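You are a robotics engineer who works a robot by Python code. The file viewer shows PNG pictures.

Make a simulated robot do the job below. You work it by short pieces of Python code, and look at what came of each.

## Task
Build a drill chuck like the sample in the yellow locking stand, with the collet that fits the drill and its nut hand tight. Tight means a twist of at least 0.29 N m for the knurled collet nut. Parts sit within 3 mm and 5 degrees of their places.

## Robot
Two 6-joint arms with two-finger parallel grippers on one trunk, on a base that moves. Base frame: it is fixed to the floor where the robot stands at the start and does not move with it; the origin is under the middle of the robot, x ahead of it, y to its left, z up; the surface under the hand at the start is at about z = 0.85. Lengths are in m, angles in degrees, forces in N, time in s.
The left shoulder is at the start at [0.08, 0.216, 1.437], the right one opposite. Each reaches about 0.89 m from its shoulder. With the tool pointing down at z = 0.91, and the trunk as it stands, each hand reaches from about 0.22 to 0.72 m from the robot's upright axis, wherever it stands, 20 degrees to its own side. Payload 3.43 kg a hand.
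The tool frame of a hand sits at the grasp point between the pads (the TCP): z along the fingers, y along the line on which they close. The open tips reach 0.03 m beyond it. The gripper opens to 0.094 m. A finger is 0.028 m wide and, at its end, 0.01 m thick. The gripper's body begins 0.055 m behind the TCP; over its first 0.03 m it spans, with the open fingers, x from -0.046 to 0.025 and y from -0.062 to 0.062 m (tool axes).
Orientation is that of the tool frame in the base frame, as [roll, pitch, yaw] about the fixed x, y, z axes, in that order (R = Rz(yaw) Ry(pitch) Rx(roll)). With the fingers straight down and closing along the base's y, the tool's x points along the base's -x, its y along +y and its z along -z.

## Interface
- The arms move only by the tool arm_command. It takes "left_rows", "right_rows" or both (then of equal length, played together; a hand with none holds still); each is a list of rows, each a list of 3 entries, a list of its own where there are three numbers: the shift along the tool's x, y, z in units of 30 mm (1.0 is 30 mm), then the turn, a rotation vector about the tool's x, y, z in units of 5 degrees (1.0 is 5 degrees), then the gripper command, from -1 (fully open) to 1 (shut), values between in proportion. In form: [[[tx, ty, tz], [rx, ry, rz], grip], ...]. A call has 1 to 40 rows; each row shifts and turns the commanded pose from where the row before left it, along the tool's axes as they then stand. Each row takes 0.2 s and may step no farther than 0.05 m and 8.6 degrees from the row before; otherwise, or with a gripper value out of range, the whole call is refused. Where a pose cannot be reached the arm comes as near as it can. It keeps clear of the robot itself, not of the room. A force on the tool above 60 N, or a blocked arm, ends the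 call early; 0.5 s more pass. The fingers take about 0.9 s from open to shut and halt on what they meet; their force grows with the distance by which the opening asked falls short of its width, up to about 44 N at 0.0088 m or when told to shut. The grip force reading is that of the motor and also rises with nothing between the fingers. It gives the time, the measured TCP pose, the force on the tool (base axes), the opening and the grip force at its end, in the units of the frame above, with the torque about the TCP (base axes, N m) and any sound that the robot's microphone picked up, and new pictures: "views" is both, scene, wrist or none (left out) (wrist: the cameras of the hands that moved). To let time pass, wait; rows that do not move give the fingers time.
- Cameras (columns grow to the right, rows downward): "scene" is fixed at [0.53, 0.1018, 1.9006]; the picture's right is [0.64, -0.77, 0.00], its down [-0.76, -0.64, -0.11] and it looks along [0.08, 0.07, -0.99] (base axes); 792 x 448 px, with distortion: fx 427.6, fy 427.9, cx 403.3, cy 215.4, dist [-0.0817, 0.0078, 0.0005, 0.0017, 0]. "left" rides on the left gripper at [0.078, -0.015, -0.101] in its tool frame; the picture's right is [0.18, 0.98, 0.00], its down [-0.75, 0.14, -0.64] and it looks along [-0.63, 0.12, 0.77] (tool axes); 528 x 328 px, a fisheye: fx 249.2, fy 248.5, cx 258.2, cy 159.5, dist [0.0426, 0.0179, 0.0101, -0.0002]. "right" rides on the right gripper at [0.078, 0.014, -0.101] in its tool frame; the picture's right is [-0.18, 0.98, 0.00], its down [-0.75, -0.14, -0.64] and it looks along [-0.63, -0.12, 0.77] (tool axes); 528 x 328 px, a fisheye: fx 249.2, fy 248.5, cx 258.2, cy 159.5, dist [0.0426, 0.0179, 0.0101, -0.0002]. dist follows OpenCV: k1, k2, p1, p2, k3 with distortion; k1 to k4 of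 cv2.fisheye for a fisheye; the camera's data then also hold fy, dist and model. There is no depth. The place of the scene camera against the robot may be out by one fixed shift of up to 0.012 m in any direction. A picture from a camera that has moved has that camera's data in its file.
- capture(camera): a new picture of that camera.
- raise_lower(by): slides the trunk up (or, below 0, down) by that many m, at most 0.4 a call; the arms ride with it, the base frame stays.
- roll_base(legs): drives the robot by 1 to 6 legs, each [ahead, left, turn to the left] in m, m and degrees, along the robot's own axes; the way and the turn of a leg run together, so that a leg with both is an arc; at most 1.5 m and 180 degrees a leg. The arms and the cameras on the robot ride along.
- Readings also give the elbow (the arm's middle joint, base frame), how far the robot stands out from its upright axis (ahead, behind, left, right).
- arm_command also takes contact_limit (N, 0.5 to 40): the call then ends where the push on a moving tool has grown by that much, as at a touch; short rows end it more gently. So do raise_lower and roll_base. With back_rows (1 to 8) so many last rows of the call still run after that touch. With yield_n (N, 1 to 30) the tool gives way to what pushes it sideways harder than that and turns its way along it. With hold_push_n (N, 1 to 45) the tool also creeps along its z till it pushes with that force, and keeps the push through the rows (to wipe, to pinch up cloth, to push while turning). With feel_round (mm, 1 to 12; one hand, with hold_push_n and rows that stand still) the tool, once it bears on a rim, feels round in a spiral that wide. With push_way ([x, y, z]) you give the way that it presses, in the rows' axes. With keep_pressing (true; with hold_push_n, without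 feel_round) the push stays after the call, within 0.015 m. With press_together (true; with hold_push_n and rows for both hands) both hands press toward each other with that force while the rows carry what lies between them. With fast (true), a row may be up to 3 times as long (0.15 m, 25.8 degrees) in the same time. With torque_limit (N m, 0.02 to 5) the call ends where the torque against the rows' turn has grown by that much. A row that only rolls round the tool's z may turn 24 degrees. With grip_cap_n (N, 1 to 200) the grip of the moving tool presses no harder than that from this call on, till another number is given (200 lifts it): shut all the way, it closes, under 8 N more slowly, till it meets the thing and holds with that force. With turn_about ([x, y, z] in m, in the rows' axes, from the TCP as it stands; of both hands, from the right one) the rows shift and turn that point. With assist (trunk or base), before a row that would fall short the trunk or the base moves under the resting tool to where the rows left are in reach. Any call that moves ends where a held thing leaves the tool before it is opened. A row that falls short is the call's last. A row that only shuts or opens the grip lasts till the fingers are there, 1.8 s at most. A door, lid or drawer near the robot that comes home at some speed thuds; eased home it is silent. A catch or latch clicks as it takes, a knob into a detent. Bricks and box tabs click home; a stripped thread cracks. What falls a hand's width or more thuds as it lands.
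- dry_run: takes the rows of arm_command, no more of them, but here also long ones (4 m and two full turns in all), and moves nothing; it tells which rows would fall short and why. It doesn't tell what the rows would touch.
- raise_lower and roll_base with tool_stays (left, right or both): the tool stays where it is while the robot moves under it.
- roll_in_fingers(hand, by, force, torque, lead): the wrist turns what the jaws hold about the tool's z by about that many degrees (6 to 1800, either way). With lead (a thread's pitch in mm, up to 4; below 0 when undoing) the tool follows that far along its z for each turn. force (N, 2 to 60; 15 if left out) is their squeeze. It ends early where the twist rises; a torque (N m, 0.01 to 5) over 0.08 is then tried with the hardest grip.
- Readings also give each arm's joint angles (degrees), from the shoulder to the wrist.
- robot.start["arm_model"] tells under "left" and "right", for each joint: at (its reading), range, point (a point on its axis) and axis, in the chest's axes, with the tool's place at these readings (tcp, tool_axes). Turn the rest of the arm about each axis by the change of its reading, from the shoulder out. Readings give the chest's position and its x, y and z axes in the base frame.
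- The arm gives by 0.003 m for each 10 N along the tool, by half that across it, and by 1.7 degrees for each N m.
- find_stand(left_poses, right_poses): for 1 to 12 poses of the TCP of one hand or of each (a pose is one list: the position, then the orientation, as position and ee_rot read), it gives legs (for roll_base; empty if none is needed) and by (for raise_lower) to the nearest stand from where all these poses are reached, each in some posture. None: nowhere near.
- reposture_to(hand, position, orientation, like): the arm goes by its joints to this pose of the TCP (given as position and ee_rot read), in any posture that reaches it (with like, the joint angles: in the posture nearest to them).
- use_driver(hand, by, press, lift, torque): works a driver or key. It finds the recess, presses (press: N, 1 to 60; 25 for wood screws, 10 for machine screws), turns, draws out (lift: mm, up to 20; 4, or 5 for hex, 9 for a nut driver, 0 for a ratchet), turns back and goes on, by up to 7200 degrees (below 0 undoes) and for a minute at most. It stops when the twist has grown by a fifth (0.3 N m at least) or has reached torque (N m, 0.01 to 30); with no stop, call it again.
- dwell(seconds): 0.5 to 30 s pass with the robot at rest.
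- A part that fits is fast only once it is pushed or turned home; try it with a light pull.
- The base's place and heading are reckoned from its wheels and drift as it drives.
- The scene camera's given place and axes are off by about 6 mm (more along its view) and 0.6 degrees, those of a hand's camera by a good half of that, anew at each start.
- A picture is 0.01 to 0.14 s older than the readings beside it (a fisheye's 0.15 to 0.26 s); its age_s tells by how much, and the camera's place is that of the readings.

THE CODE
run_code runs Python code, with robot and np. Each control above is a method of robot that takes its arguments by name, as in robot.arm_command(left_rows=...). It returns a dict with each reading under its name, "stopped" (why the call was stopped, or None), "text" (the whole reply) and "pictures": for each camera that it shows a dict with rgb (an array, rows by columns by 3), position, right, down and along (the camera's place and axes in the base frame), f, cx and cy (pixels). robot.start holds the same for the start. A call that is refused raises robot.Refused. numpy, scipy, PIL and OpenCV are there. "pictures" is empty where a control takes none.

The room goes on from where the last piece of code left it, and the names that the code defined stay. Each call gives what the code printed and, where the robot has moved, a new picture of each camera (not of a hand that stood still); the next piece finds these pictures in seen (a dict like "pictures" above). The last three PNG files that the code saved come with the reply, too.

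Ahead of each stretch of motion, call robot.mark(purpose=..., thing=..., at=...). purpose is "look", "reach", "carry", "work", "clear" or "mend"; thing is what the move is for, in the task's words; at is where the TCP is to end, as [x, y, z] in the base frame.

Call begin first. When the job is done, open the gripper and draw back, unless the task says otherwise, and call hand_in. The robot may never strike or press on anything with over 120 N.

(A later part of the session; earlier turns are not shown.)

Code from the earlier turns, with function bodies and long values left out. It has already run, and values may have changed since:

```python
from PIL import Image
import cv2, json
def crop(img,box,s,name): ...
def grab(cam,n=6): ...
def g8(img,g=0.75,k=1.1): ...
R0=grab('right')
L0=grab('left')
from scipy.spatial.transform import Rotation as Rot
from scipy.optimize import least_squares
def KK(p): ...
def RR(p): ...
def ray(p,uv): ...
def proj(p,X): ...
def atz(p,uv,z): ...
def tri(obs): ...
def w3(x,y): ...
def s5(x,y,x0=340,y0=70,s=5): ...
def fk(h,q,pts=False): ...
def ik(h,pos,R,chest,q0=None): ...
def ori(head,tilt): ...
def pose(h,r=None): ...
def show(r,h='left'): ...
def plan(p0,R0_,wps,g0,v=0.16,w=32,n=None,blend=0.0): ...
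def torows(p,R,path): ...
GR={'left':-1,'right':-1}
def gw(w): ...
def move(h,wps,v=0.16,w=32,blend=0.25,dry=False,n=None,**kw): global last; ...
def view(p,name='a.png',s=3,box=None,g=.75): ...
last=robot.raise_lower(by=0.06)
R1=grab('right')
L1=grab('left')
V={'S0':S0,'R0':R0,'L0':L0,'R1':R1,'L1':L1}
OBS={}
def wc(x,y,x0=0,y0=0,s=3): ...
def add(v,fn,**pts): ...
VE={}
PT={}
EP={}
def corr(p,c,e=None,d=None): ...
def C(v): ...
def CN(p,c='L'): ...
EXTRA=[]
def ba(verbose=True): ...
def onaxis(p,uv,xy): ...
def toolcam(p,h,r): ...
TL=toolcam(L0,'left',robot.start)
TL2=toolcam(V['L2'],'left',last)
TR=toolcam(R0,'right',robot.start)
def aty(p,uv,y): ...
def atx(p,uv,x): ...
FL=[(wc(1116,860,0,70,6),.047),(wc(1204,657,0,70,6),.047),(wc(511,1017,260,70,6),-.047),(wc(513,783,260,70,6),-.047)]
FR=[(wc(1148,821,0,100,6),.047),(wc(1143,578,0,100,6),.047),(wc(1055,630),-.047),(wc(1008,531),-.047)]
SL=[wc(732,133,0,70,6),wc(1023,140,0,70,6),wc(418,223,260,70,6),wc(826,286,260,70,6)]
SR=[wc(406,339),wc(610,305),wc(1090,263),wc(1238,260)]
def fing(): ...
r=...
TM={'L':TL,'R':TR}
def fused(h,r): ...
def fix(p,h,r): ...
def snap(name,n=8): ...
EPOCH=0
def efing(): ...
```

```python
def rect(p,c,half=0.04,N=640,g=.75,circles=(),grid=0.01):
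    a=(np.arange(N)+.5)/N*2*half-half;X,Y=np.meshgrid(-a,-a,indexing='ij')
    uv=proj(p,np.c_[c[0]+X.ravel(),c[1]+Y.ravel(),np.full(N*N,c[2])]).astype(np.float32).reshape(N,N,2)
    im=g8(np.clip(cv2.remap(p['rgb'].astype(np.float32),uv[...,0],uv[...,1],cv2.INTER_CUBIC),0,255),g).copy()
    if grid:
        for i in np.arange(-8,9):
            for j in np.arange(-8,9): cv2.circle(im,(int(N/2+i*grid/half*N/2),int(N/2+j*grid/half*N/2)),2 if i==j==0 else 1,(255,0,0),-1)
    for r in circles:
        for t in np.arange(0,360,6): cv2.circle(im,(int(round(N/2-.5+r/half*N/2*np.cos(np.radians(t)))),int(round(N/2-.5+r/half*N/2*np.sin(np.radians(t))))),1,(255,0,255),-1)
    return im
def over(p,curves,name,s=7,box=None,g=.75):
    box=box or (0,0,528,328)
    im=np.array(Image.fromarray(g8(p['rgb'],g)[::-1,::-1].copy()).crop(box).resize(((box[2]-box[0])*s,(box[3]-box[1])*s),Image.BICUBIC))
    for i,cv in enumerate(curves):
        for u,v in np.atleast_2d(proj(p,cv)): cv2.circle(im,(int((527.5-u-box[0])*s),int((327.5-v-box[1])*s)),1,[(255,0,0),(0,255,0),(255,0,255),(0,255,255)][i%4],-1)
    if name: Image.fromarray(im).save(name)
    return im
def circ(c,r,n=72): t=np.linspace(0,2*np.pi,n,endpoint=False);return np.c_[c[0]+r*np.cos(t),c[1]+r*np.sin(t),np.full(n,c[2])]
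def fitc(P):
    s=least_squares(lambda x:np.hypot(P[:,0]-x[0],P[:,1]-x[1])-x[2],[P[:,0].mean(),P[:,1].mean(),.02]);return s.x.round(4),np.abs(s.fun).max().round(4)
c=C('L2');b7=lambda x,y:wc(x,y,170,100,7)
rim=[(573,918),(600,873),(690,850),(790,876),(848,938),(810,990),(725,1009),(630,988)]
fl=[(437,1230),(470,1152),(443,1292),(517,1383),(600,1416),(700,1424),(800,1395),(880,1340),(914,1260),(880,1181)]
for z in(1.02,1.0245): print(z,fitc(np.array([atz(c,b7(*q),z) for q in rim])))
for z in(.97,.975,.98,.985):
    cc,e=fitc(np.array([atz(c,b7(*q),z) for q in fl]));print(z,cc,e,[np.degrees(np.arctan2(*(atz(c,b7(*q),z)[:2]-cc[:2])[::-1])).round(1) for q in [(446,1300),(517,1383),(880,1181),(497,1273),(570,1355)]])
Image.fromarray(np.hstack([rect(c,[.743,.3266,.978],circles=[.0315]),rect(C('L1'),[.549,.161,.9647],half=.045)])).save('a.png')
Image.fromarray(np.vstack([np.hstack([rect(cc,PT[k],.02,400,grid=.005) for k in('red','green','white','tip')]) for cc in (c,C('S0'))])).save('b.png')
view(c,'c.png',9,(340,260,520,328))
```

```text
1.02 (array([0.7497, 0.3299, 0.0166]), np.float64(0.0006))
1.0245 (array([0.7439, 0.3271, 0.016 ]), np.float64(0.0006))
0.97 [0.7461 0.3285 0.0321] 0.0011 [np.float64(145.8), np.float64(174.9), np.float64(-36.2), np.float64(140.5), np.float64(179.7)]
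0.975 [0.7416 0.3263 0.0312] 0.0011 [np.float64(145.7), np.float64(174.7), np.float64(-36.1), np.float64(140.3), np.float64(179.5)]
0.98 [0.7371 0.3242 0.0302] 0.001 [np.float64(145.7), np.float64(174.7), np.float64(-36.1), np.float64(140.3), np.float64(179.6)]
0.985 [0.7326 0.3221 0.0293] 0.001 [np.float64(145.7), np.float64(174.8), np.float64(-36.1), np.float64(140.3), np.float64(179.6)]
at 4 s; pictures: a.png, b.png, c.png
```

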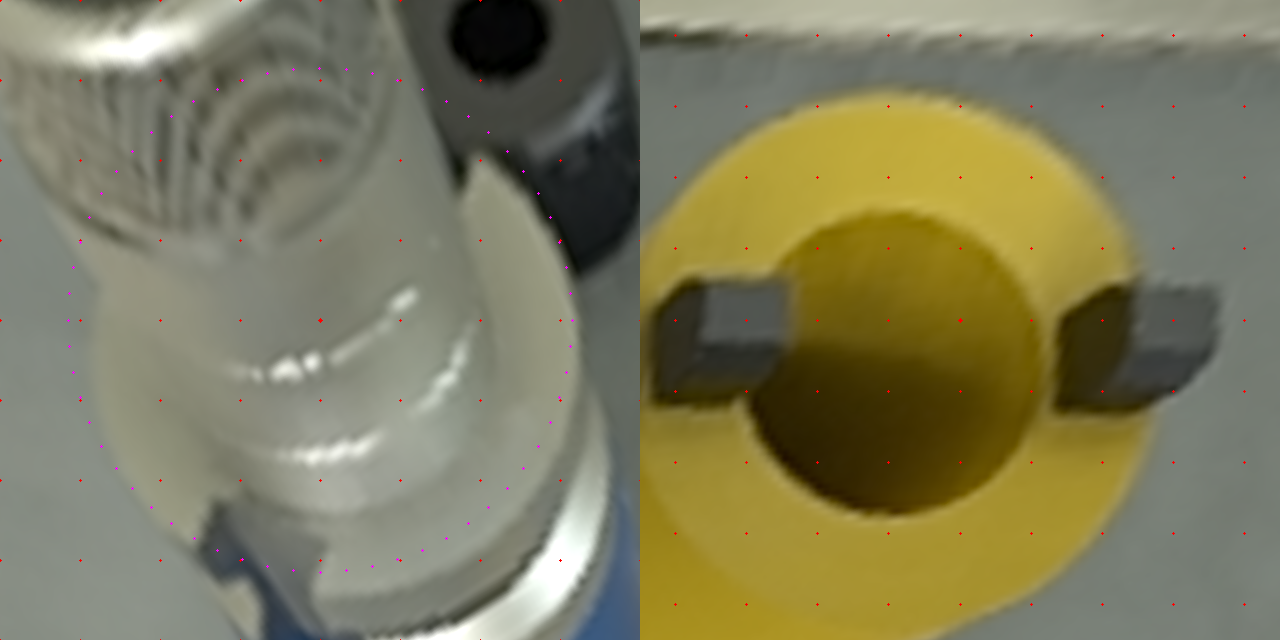

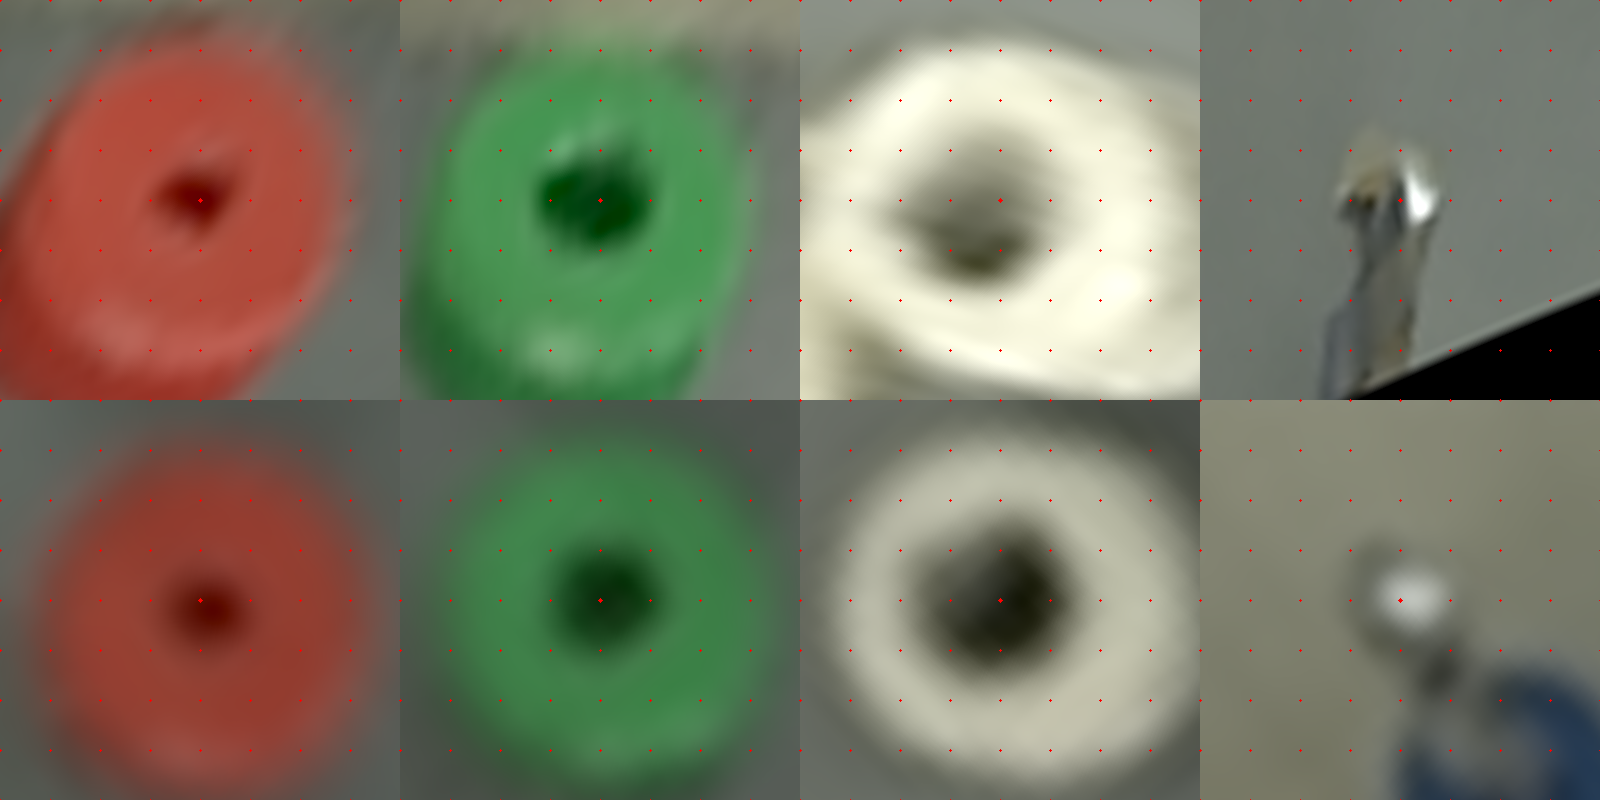

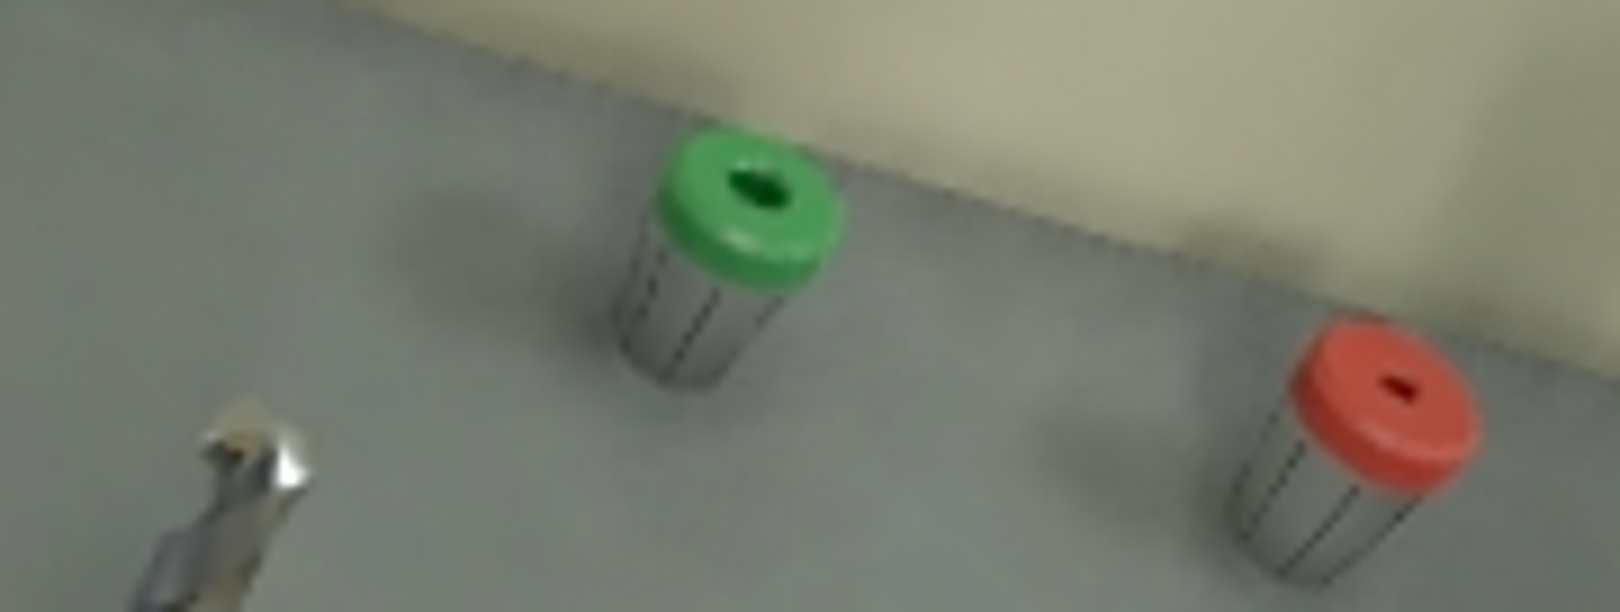

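```python
print(ik('left',np.array([.55,.161,1.14]),ori(-47.4,30),np.array([0,0,1.497])))
H=np.array([.7433,.3268,1.0135])
robot.mark(purpose='reach',thing='tool holder of the drill chuck',at=H.tolist())
move('left',[(H,ori(24,30),gw(.066))],v=.09)
snap('L3');view(V['L3'],'a.png',6,(140,100,400,328))
```

```text
(array([   3.,   14.,    0.,  113.,   24., -106.,  -40.]), np.float64(0.0), array([0.21, 0.22, 1.16]))
None {'clock': 5.8, 'left_position': [0.744, 0.3283, 1.0131], 'left_ee_rot': [-179.8, 29.7, -156.1], 'left_ft_force': [0.5, 0.2, 0.7], 'left_wrist_torque': [0.0, -0.01, -0.01], 'left_gripper_width': 0.0651, 'left_gripper_force': 0.1, 'left_joint angles': [7.1, 39.3, 0.0, 48.6, -9.4, -59.6, 19.6], 'left_elbow': [0.3339, 0.2482, 1.2414], "left joints allow a turn about the tool's z of": [190.0, -150.0], 'robot x, y, heading': [0.0069, -0.0006, 0.1], 'chest position': [0.0004, -0.0003, 1.4974]}
   left joints allow a turn about the tool's z of: [190.0, -150.0]
err mm [ 0.7  1.5 -0.4] deg [-0.28  0.2  -0.2 ]
at 6 s; pictures: scene, left, a.png
```

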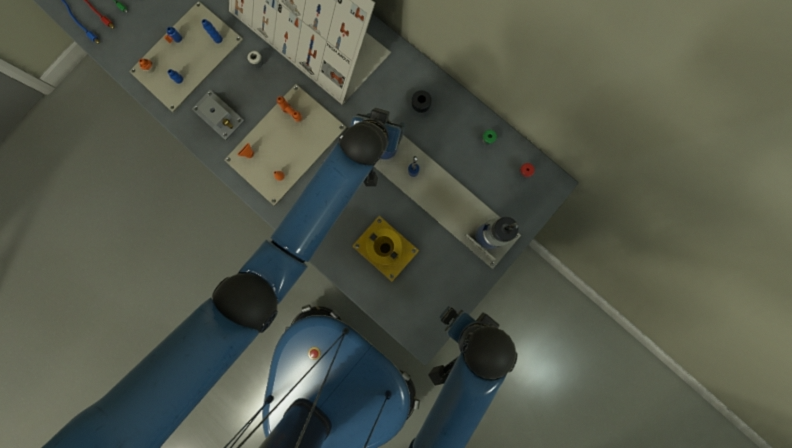

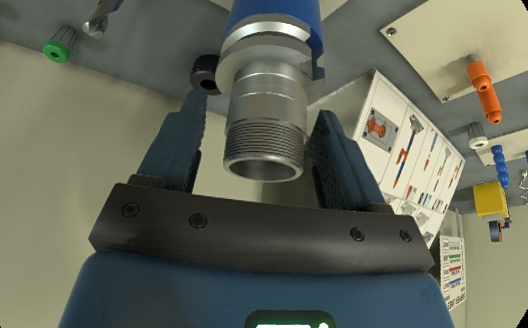

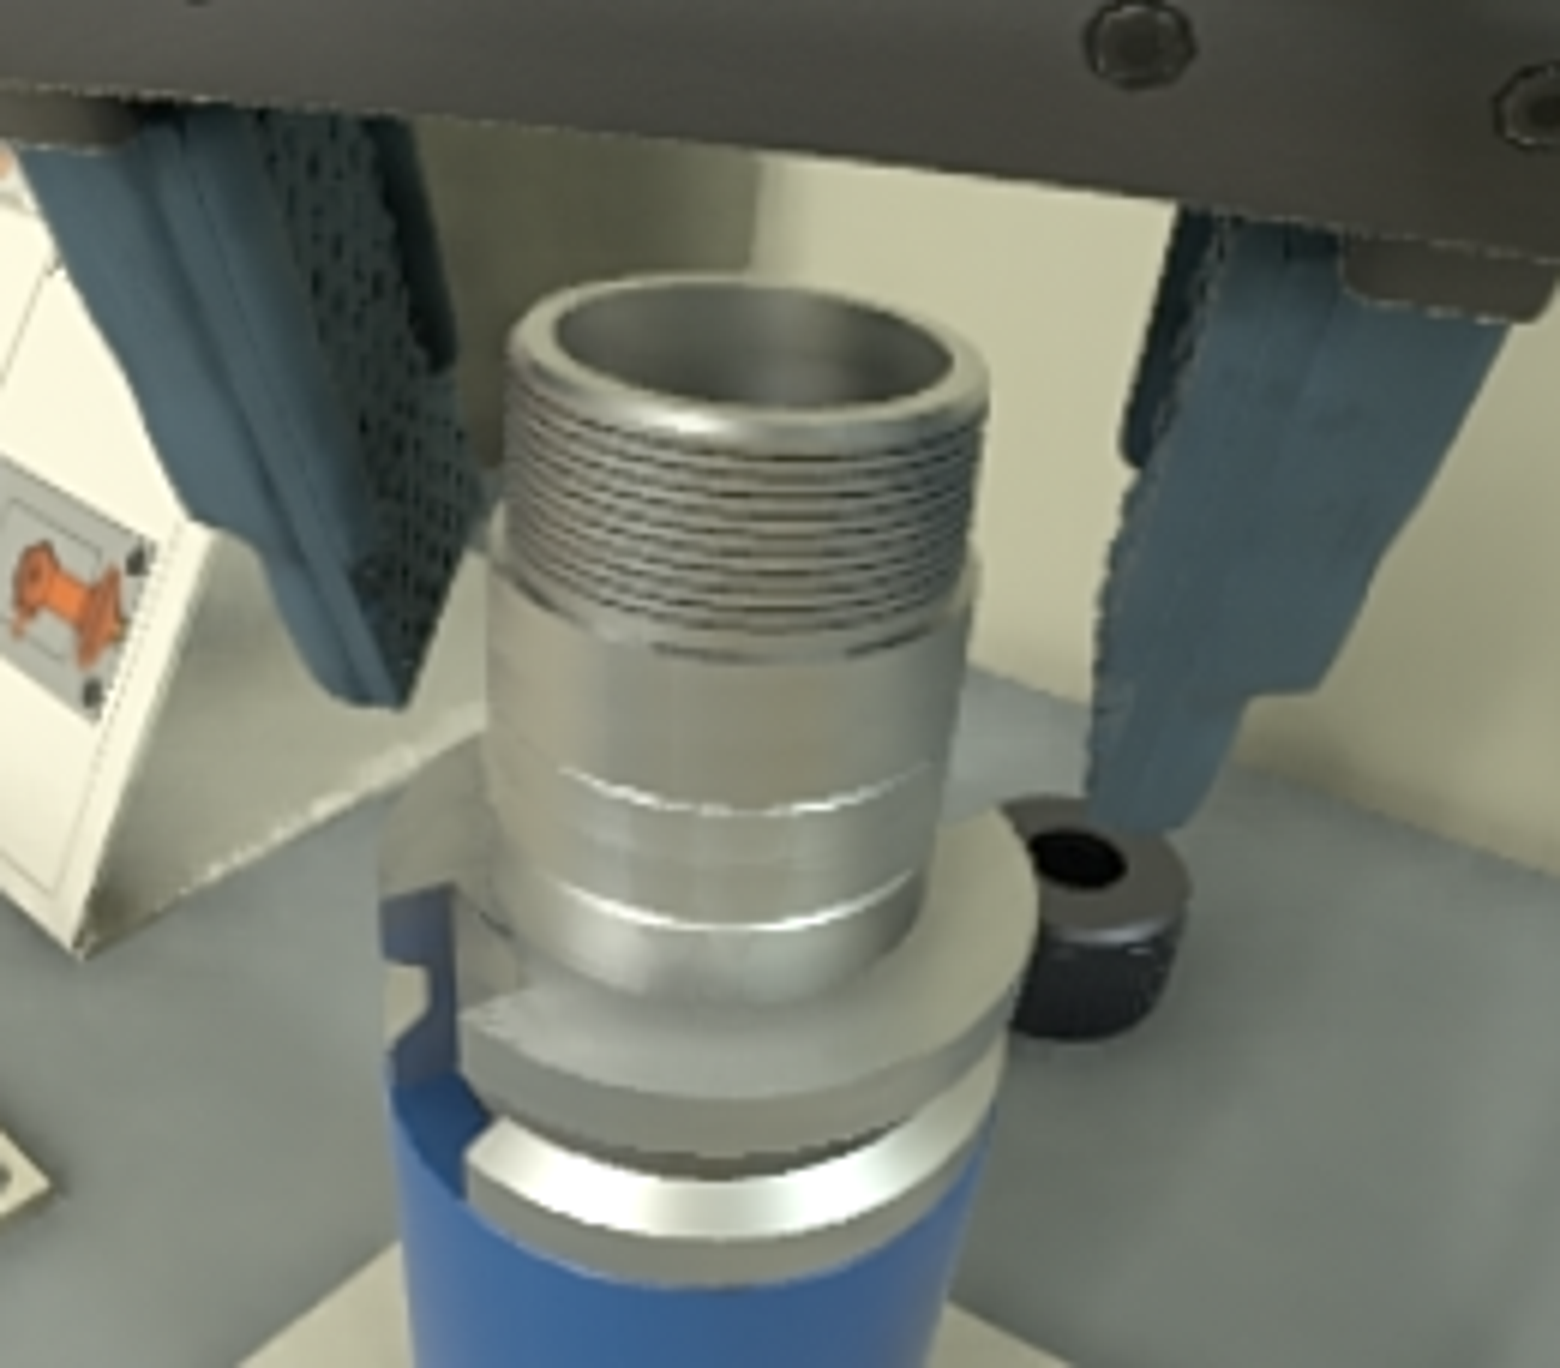

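```python
b6=lambda x,y:wc(x,y,140,100,6)
c=C('L3');print(V['L3']['tcp'])
rim=[(555,331),(590,297),(690,281),(800,289),(900,320),(951,363),(900,398),(790,410),(680,397),(590,368)]
for z in(1.023,1.0245,1.026): print(z,fitc(np.array([atz(c,b6(*q),z) for q in rim])))
fl=[(383,900),(381,830),(457,1020),(580,1080),(720,1099),(880,1070),(990,1000),(1037,910),(997,807)]
for z in(.972,.975):
    cc,e=fitc(np.array([atz(c,b6(*q),z) for q in fl]));print(z,cc,e,[np.degrees(np.arctan2(*(atz(c,b6(*q),z)[:2]-cc[:2])[::-1])).round(1) for q in [(383,900),(457,1020),(997,807)]])
for z in (.948,.95,.952):
    print(z,fitc(np.array([atz(C('L1'),wc(*q,260,70,6),z) for q in [(1078,880),(1135,851),(1200,872),(1260,930),(1281,1000),(1260,1062),(1205,1086),(1130,1055),(1082,990)]])),
      fitc(np.array([atz(C('R1'),wc(*q,0,100,6),z) for q in [(330,825),(280,786),(210,808),(160,868),(140,940),(160,1000),(210,1021),(270,995),(312,940)]])))
hx=[.7433,.3268]
over(c,[circ([*hx,1.0245],.016),circ([*hx,.9735],.0315),circ([*hx,.95],.0315),circ([*hx,1.006],.021)],'a.png',6,(140,100,400,328))
view(c,'b.png',6,(0,120,200,328));view(c,'c.png',8,(400,240,528,328))
```

```text
[0.7436 0.3279 1.0134]
1.023 (array([0.7478, 0.3321, 0.0167]), np.float64(0.0007))
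1.0245 (array([0.7438, 0.3296, 0.0161]), np.float64(0.0006))
1.026 (array([0.7399, 0.3271, 0.0154]), np.float64(0.0006))
0.972 [0.7439 0.3296 0.0317] 0.0005 [np.float64(143.9), np.float64(175.2), np.float64(-35.8)]
0.975 [0.7407 0.3276 0.0306] 0.0005 [np.float64(144.1), np.float64(175.4), np.float64(-36.0)]
0.948 (array([0.5529, 0.1564, 0.0232]), np.float64(0.0004)) (array([0.5534, 0.1677, 0.0235]), np.float64(0.0007))
0.95 (array([0.5517, 0.158 , 0.023 ]), np.float64(0.0004)) (array([0.5525, 0.1655, 0.0232]), np.float64(0.0007))
0.952 (array([0.5505, 0.1597, 0.0228]), np.float64(0.0004)) (array([0.5515, 0.1633, 0.023 ]), np.float64(0.0007))
at 6 s; pictures: a.png, b.png, c.png
```

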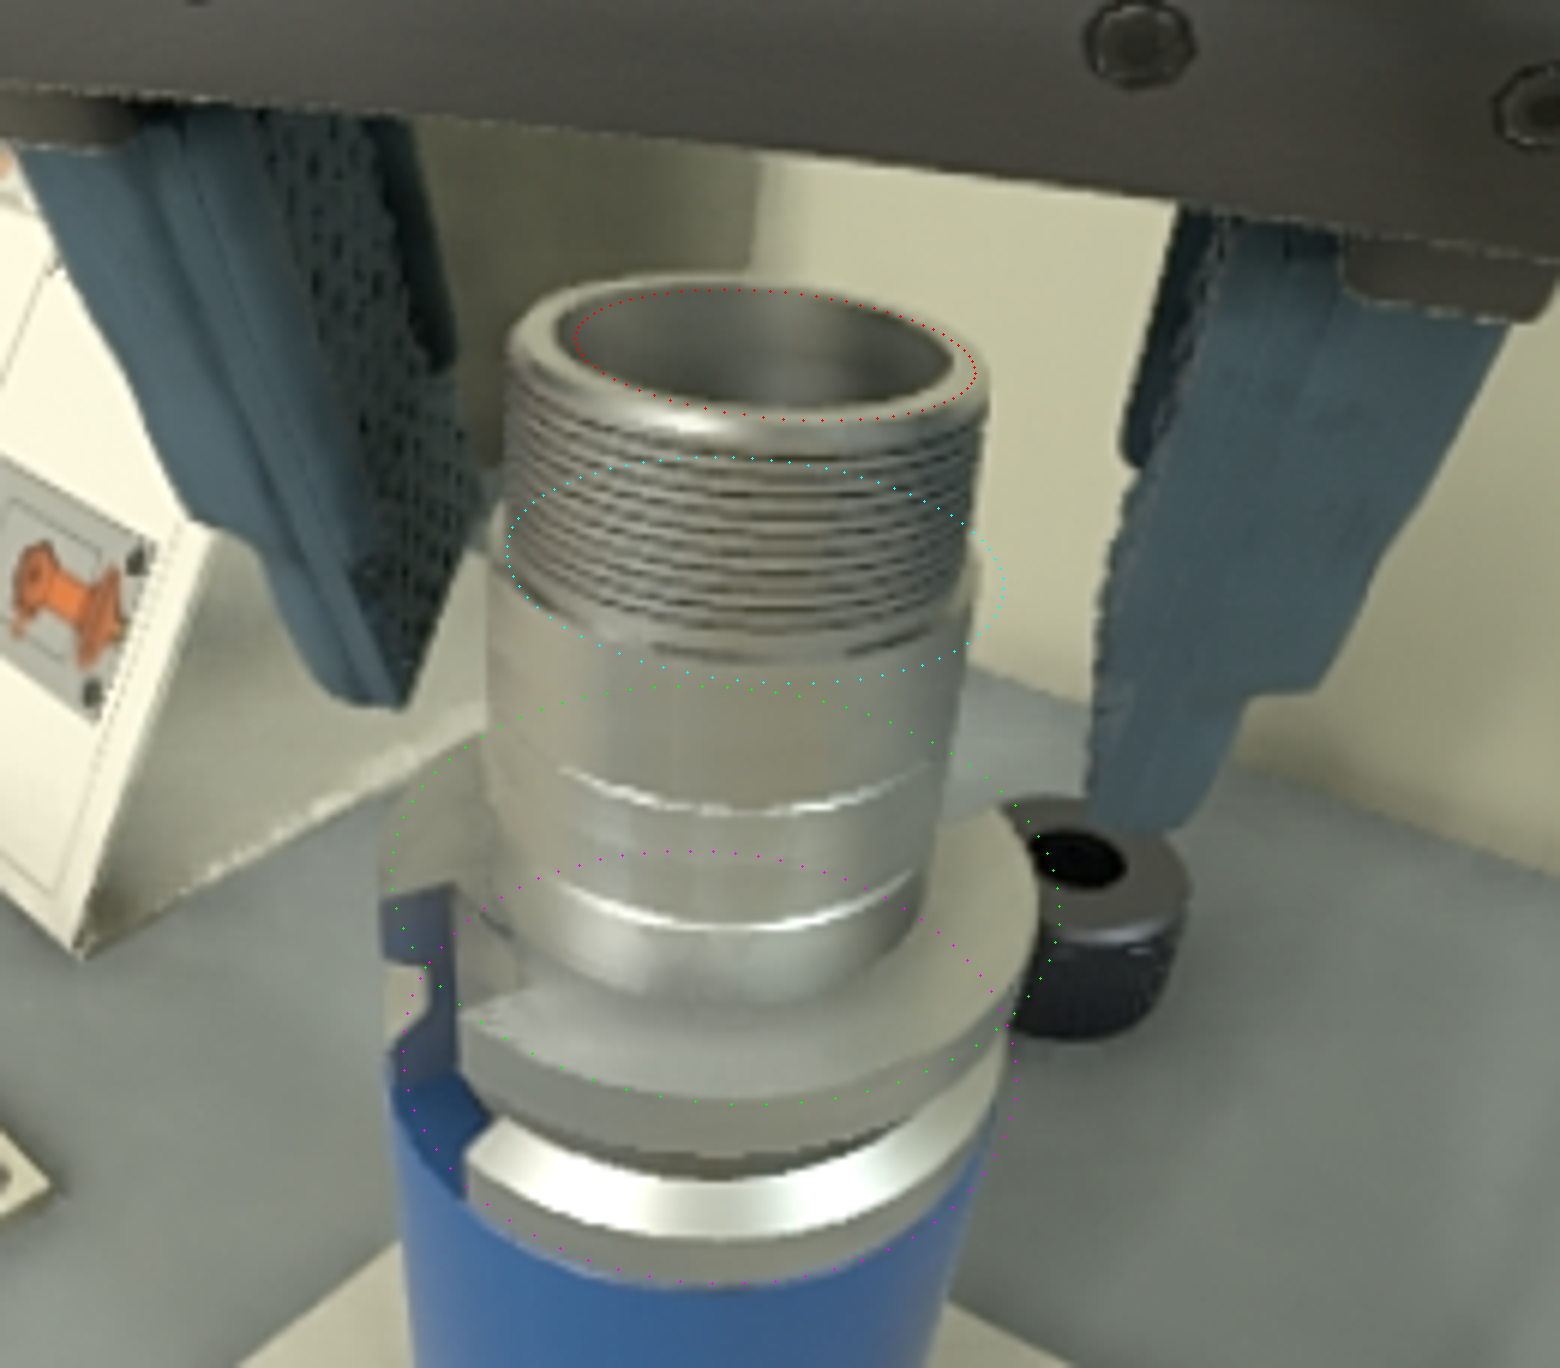

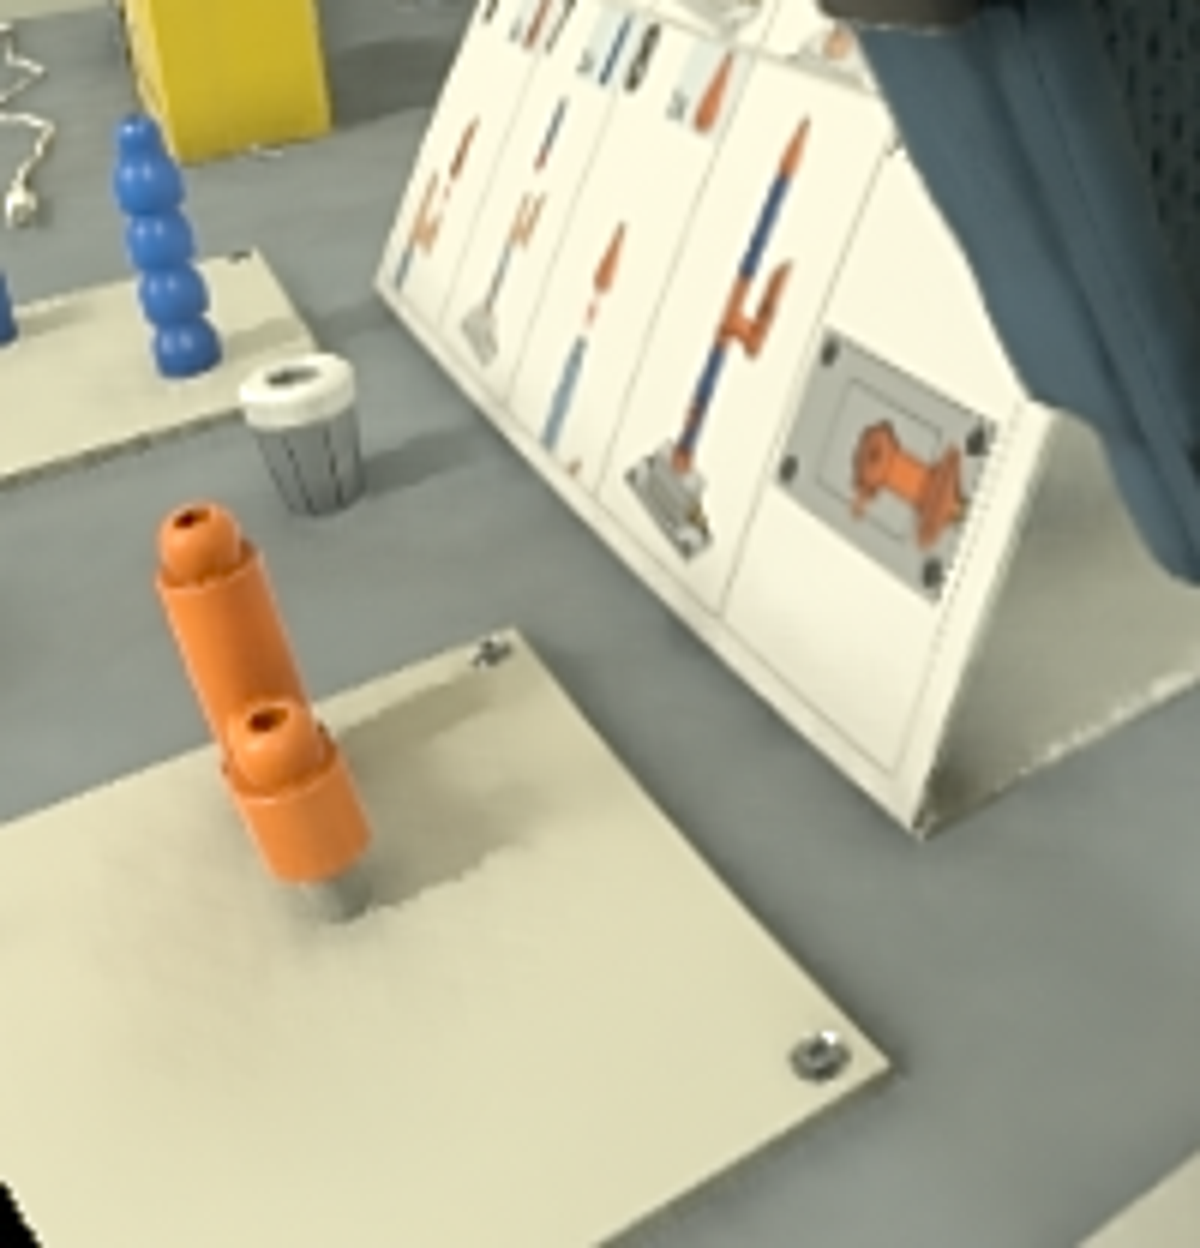

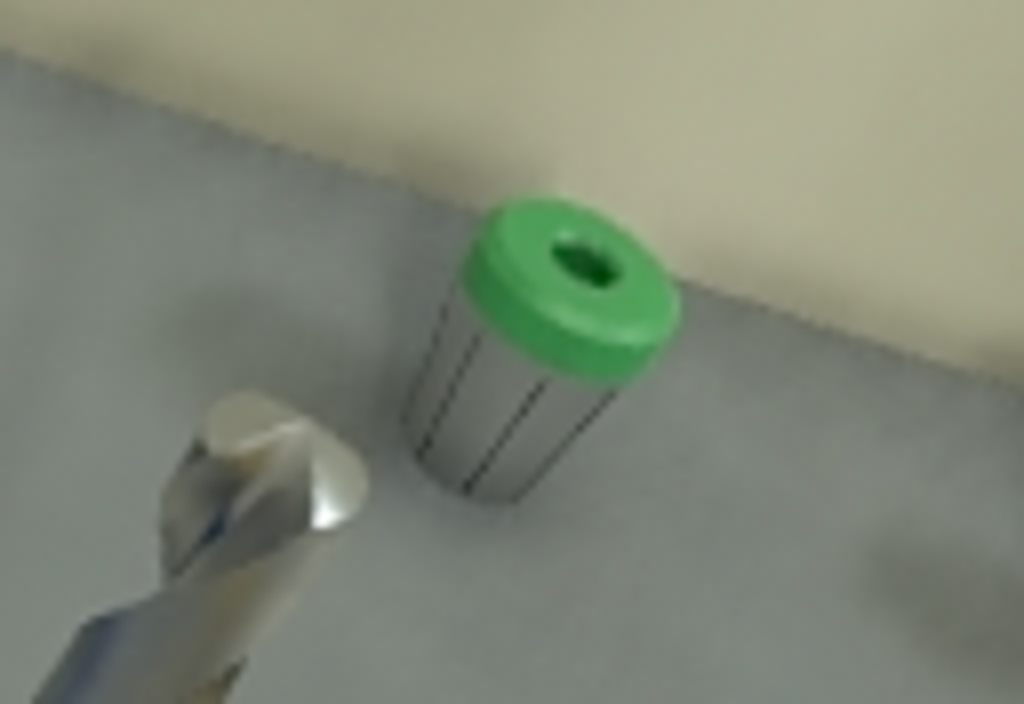

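```python
add('L3',lambda x,y:wc(x,y,0,120,6),white=(292,375),tA=(191,519),tB=(266,721),qD=(491,654),qB=(819,1054),rB=(238,257))
add('L3',lambda x,y:wc(x,y,400,240,8),green=(586,260),tip=(298,428))
add('L3',b6,nut=(1076,858));OBS[('L3','hold')]=proj(C('L3'),[.7438,.3296,1.0245]);OBS[('L2','hold')]=proj(C('L2'),[.7439,.3271,1.0245])
ba();print(VE)
Z=[0,0,0]
robot.mark(purpose='reach',thing='tool holder of the drill chuck',at=[.743,.329,1.0135])
last=robot.arm_command(left_rows=[[[0,1.3/30,0],Z,gw(.056)],[Z,Z,1],[Z,Z,1],[Z,Z,1]]);GR['left']=1;show(last)
```

```text
S [ 4.45 -7.15 -5.31  0.59  0.4  -0.4 ] sd [3.07 4.21 2.11 0.25 0.19 0.12]
L [-1.83  0.48  3.24 -0.65  0.18  0.24] sd [0.22 0.82 0.82 0.14 0.09 0.08]
R [ 1.13 -0.21  4.02 -0.11 -0.01 -0.15] sd [0.22 0.84 0.85 0.16 0.1  0.08]
drift {}
cone [0.5151 0.4811 0.8987]; dL [0.5499 0.1918 0.966 ]; dR [0.5484 0.1315 0.9656]; green [0.9266 0.1432 0.8902]; hold [0.7438 0.3287 1.0247]; mA [0.5034 0.6675 0.8554]; mB [0.5546 0.6646 0.8567]; mC [0.5042 0.7774 0.8567]; mH [0.5295 0.7216 0.8862]; nut [0.8938 0.3347 0.8795]; pA [ 0.6923 -0.0623  0.8545]; pC [0.6998 0.3809 0.8548]; qA [0.4598 0.4524 0.8553]; qB [0.712  0.4483 0.8553]; qC [0.462  0.6146 0.8553]; qD [0.7145 0.6109 0.8552]; rA [0.4652 0.8277 0.8591]; rB [0.7115 0.8171 0.8658]; red [0.9225 0.0201 0.8895]; sock [0.7418 0.2335 0.8909]; tA [0.6573 0.5912 0.9201]; tB [0.6566 0.5435 0.8993]; tip [0.7431 0.2331 0.9856]; white [0.7014 0.7374 0.8896]; yA [0.5092 0.1066 0.8612]; yB [0.5912 0.1049 0.8615]; yC [0.5108 0.2187 0.8616]; yD [0.5932 0.2167 0.8615]; 
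big [('S0', 'rB', [-0.2, 2.1]), ('L0', 'rB', [0.7, 1.0]), ('L2', 'hold', [1.1, -0.0]), ('L3', 'rB', [-8.7, -17.3])]
{'L0': array([-0.1329,  0.1143, -0.0826, -0.089 ,  0.107 , -0.0431]), 'L1': array([ 0.4834,  0.0336, -0.3343, -0.0424,  0.0845,  0.0415]), 'R0': array([ 0.1793,  0.2368, -0.0377, -0.0197,  0.0362,  0.0068]), 'R1': array([-0.0475,  0.5374, -0.0136, -0.0037, -0.0155, -0.0097]), 'S0': array([ 0.0085, -0.0131, -0.0058,  0.0072,  0.0051, -0.0051]), 'L2': array([ 0.3967, -0.7624, -0.1532,  0.4403, -0.1849, -0.0116]), 'L3': array([-0.4074, -0.5063,  0.0367, -0.0066, -0.0985, -0.0213])}
None {'clock': 6.9, 'left_position': [0.742, 0.3275, 1.0127], 'left_ee_rot': [-179.8, 29.4, -155.9], 'left_ft_force': [-1.3, -2.1, 1.9], 'left_mean force': [-2.18, -1.33, 1.27], 'left_wrist_torque': [-0.19, 0.55, -0.15], 'left_gripper_width': 0.042, 'left_gripper_force': 44.3, 'left_joint angles': [7.2, 39.4, 0.0, 48.5, -9.3, -59.8, 19.5], 'left_elbow': [0.336, 0.249, 1.2399], "left joints allow a turn about the tool's z of": [190.0, -150.0], 'robot x, y, heading': [0.0069, -0.0006, 0.1], 'chest position': [-0.0, 0.0003, 1.4963]}
   left joints allow a turn about the tool's z of: [190.0, -150.0]
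at 7 s; pictures: scene, left
```

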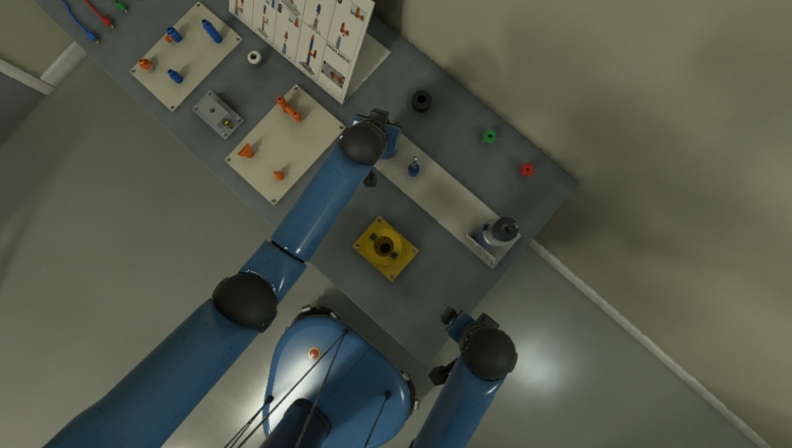

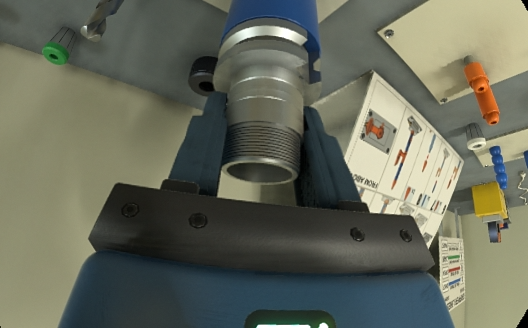

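```python
del OBS[('L3','rB')]
G0=fix(grab('left'),'left',last)
def move(h,wps,v=0.16,w=32,blend=0.25,dry=False,n=None,start=None,pre=[],post=[],**kw):
    global last
    p,R=start or fused(h,last);rows=pre+torows(p,R,plan(p,R,wps,pre[-1][2] if pre else GR[h],v,w,n,blend))+post
    if dry: print(len(rows),robot.dry_run(**{h+'_rows':rows})['text']);return
    last=robot.arm_command(**{h+'_rows':rows},**kw);GR[h]=rows[-1][2];show(last,h)
    p,R=fused(h,last);print('fused',p,'err mm',((p-wps[-1][0])*1000).round(1),'deg',np.degrees(Rot.from_matrix(R@wps[-1][1].T).as_rotvec()).round(2))
    return last
p,R=fused('left',last)
wps=[([p[0],p[1],1.125],ori(24,29.7),1),([.71,.30,1.14],ori(14,29.7),1),([.551,.1617,1.14],ori(-46.9,29.7),1)]
move('left',wps,v=.13,dry=True)
robot.mark(purpose='carry',thing='tool holder to the yellow locking stand',at=[.551,.1617,1.14])
move('left',wps,v=.13)
snap('L4');snap('R4');view(V['L4'],'a.png',3);view(V['R4'],'b.png',6,(0,100,200,328))
```

```text
18 every row is in reach
None {'clock': 11.5, 'left_position': [0.5492, 0.162, 1.1371], 'left_ee_rot': [179.5, 29.9, 132.5], 'left_ft_force': [0.4, 0.0, -13.2], 'left_wrist_torque': [0.05, 0.04, -0.01], 'left_gripper_width': 0.042, 'left_gripper_force': 44.1, 'left_joint angles': [2.9, 13.9, 0.0, 113.3, 23.2, -105.4, -39.7], 'left_elbow': [0.2025, 0.2206, 1.1544], "left joints allow a turn about the tool's z of": [130.0, -210.0], 'robot x, y, heading': [0.0069, -0.0006, 0.1], 'chest position': [0.0025, 0.0008, 1.4974]}
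   left joints allow a turn about the tool's z of: [130.0, -210.0]
fused [0.5494 0.162  1.1376] err mm [-1.6  0.3 -2.4] deg [ 0.12 -0.43 -0.36]
at 12 s; pictures: scene, left, a.png, b.png
```

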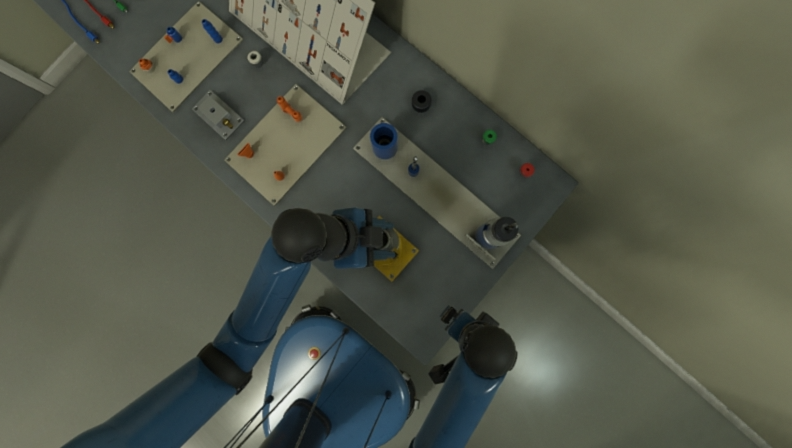

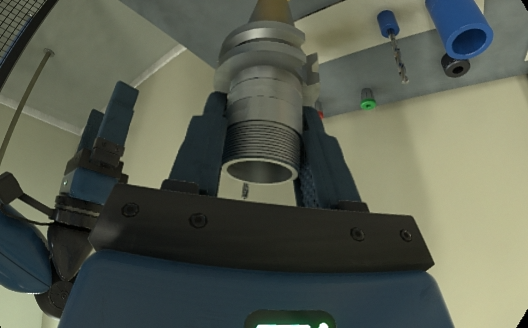

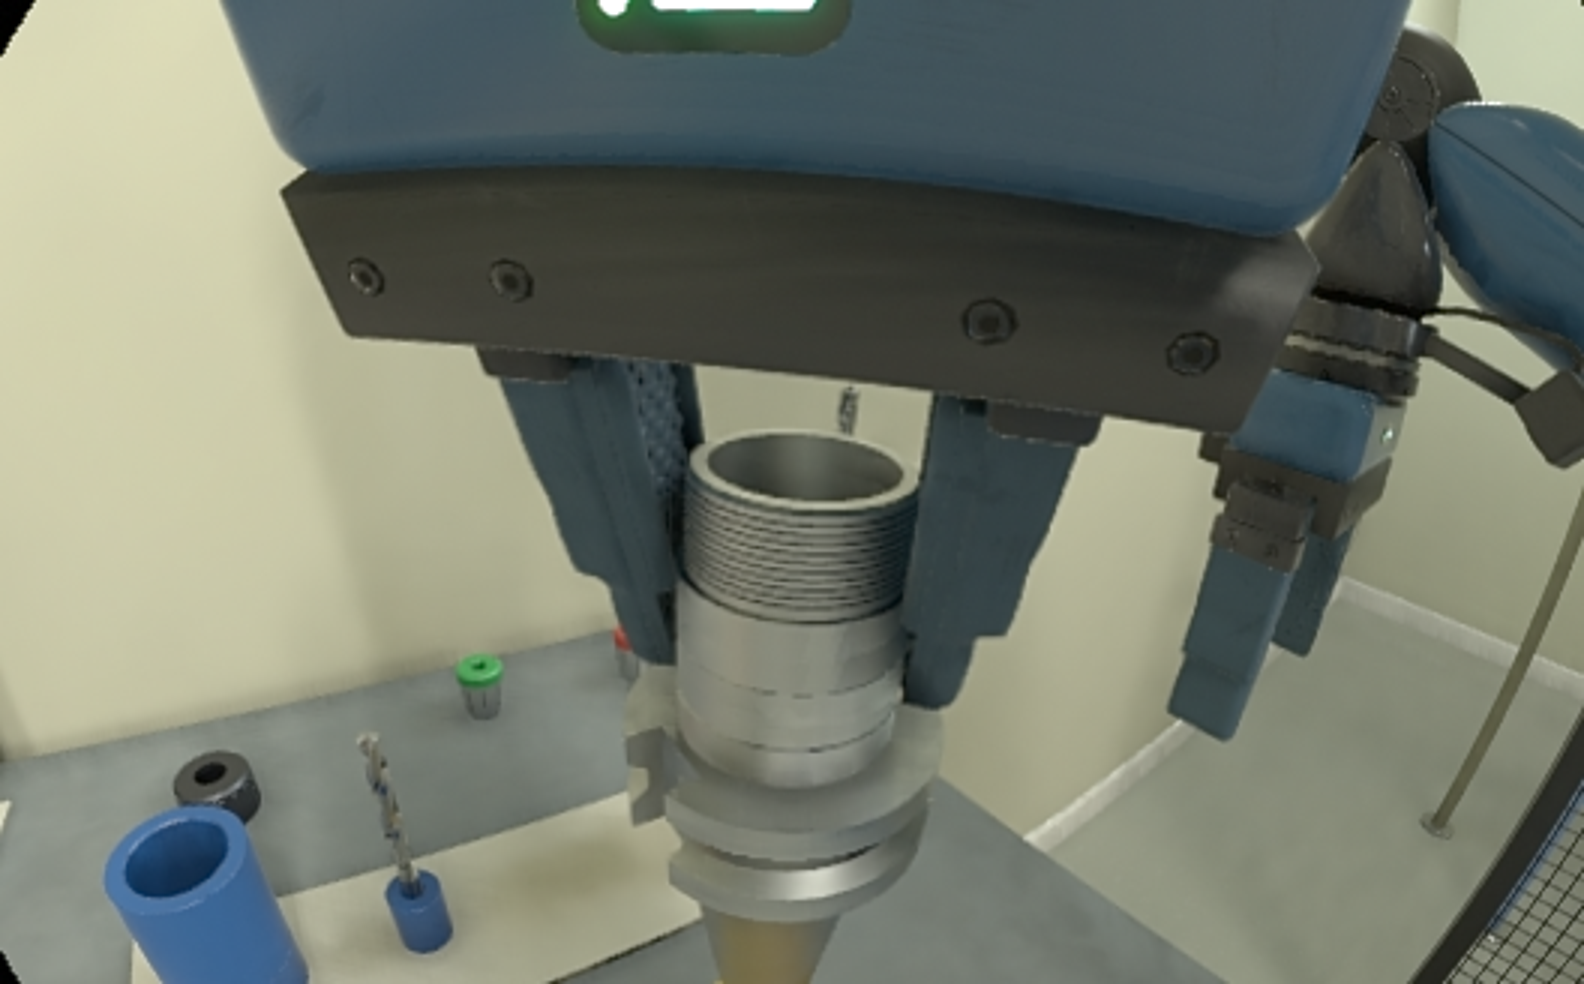

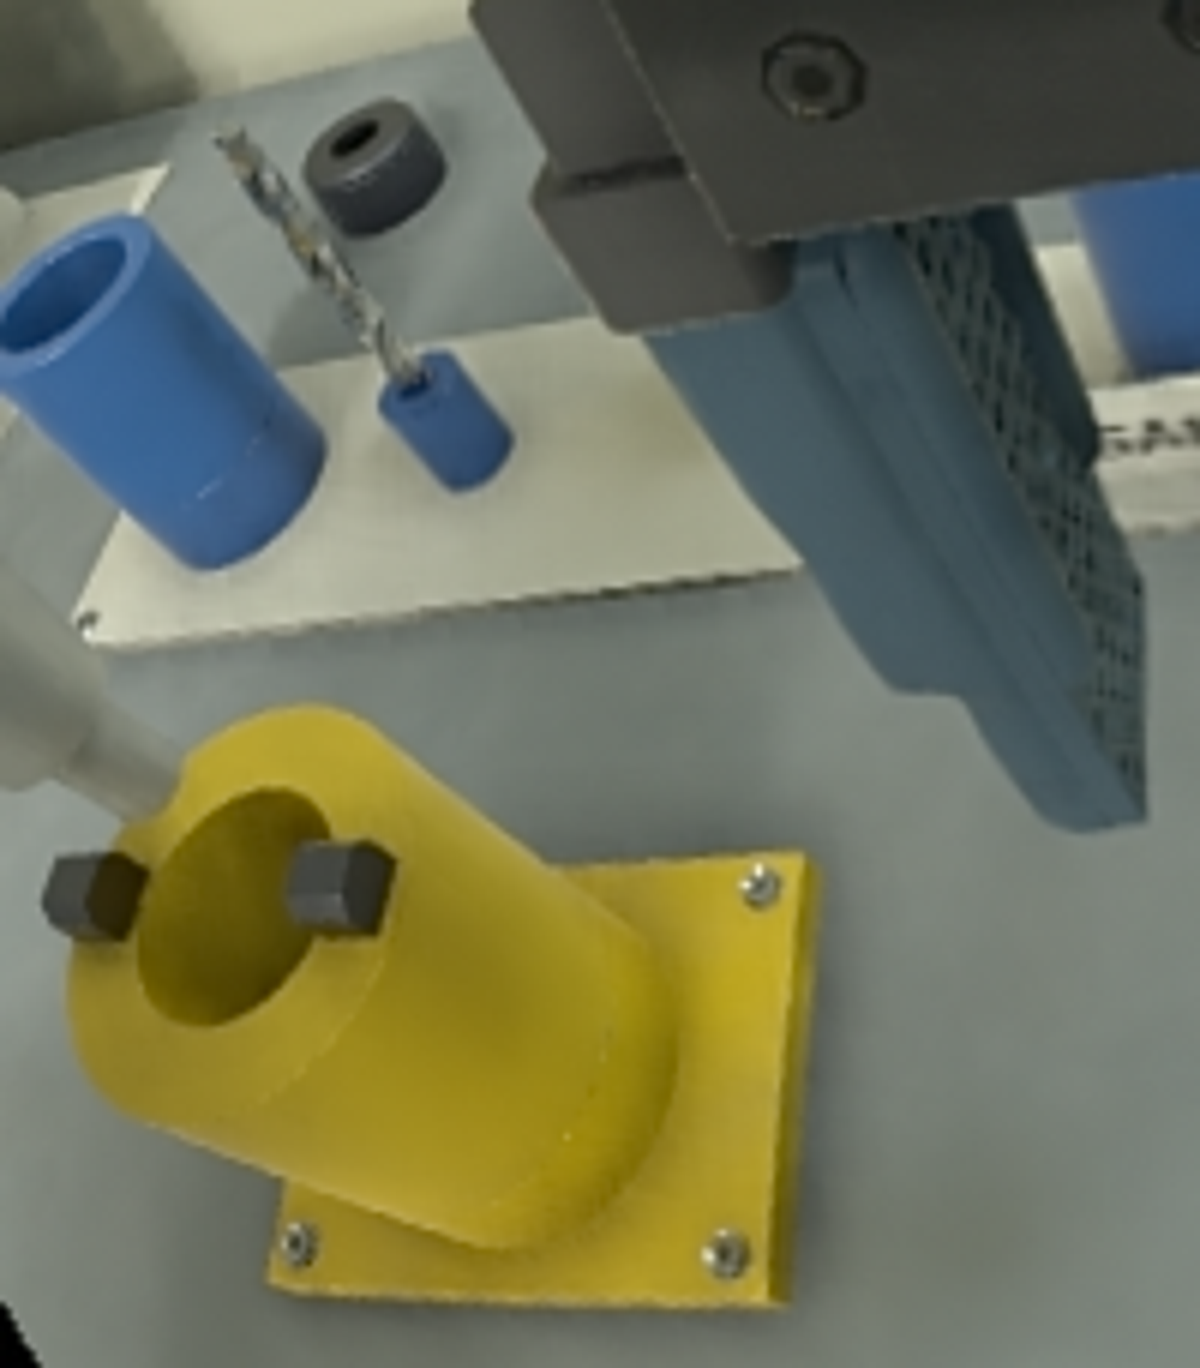

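```python
print('sample tip',tri([(C('L4'),wc(850,388)),(C('S0'),s5(655,355,450,190,10))]),onaxis(C('L4'),wc(850,388),(.741,-.01)))
robot.mark(purpose='carry',thing='tool holder into the yellow locking stand',at=[.551,.1617,1.018])
move('left',[([.551,.1617,1.038],ori(-46.9,29.7),1)],v=.07)
snap('L5');snap('R5');view(V['L5'],'a.png',6,(140,100,400,328));view(V['R5'],'b.png',9,(0,180,130,310))
```

```text
sample tip (array([ 0.7354, -0.012 ,  1.1159]), [array([1.5, 0.3]), array([0.2, 1.2])]) [ 0.7359 -0.0156  1.1152]
None {'clock': 14.0, 'left_position': [0.551, 0.1622, 1.038], 'left_ee_rot': [-179.5, 29.2, 133.3], 'left_ft_force': [-2.4, 0.8, -12.5], 'left_wrist_torque': [0.1, 0.35, -0.03], 'left_gripper_width': 0.042, 'left_gripper_force': 43.6, 'left_joint angles': [2.9, 8.6, 0.0, 101.4, 22.0, -90.4, -45.7], 'left_elbow': [0.1718, 0.2181, 1.1425], "left joints allow a turn about the tool's z of": [120.0, -210.0], 'robot x, y, heading': [0.0069, -0.0006, 0.1], 'chest position': [0.0008, 0.0005, 1.4971]}
   left joints allow a turn about the tool's z of: [120.0, -210.0]
fused [0.5504 0.1623 1.0382] err mm [-0.6  0.6  0.2] deg [ 0.11  0.67 -0.02]
at 14 s; pictures: scene, left, a.png, b.png
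```

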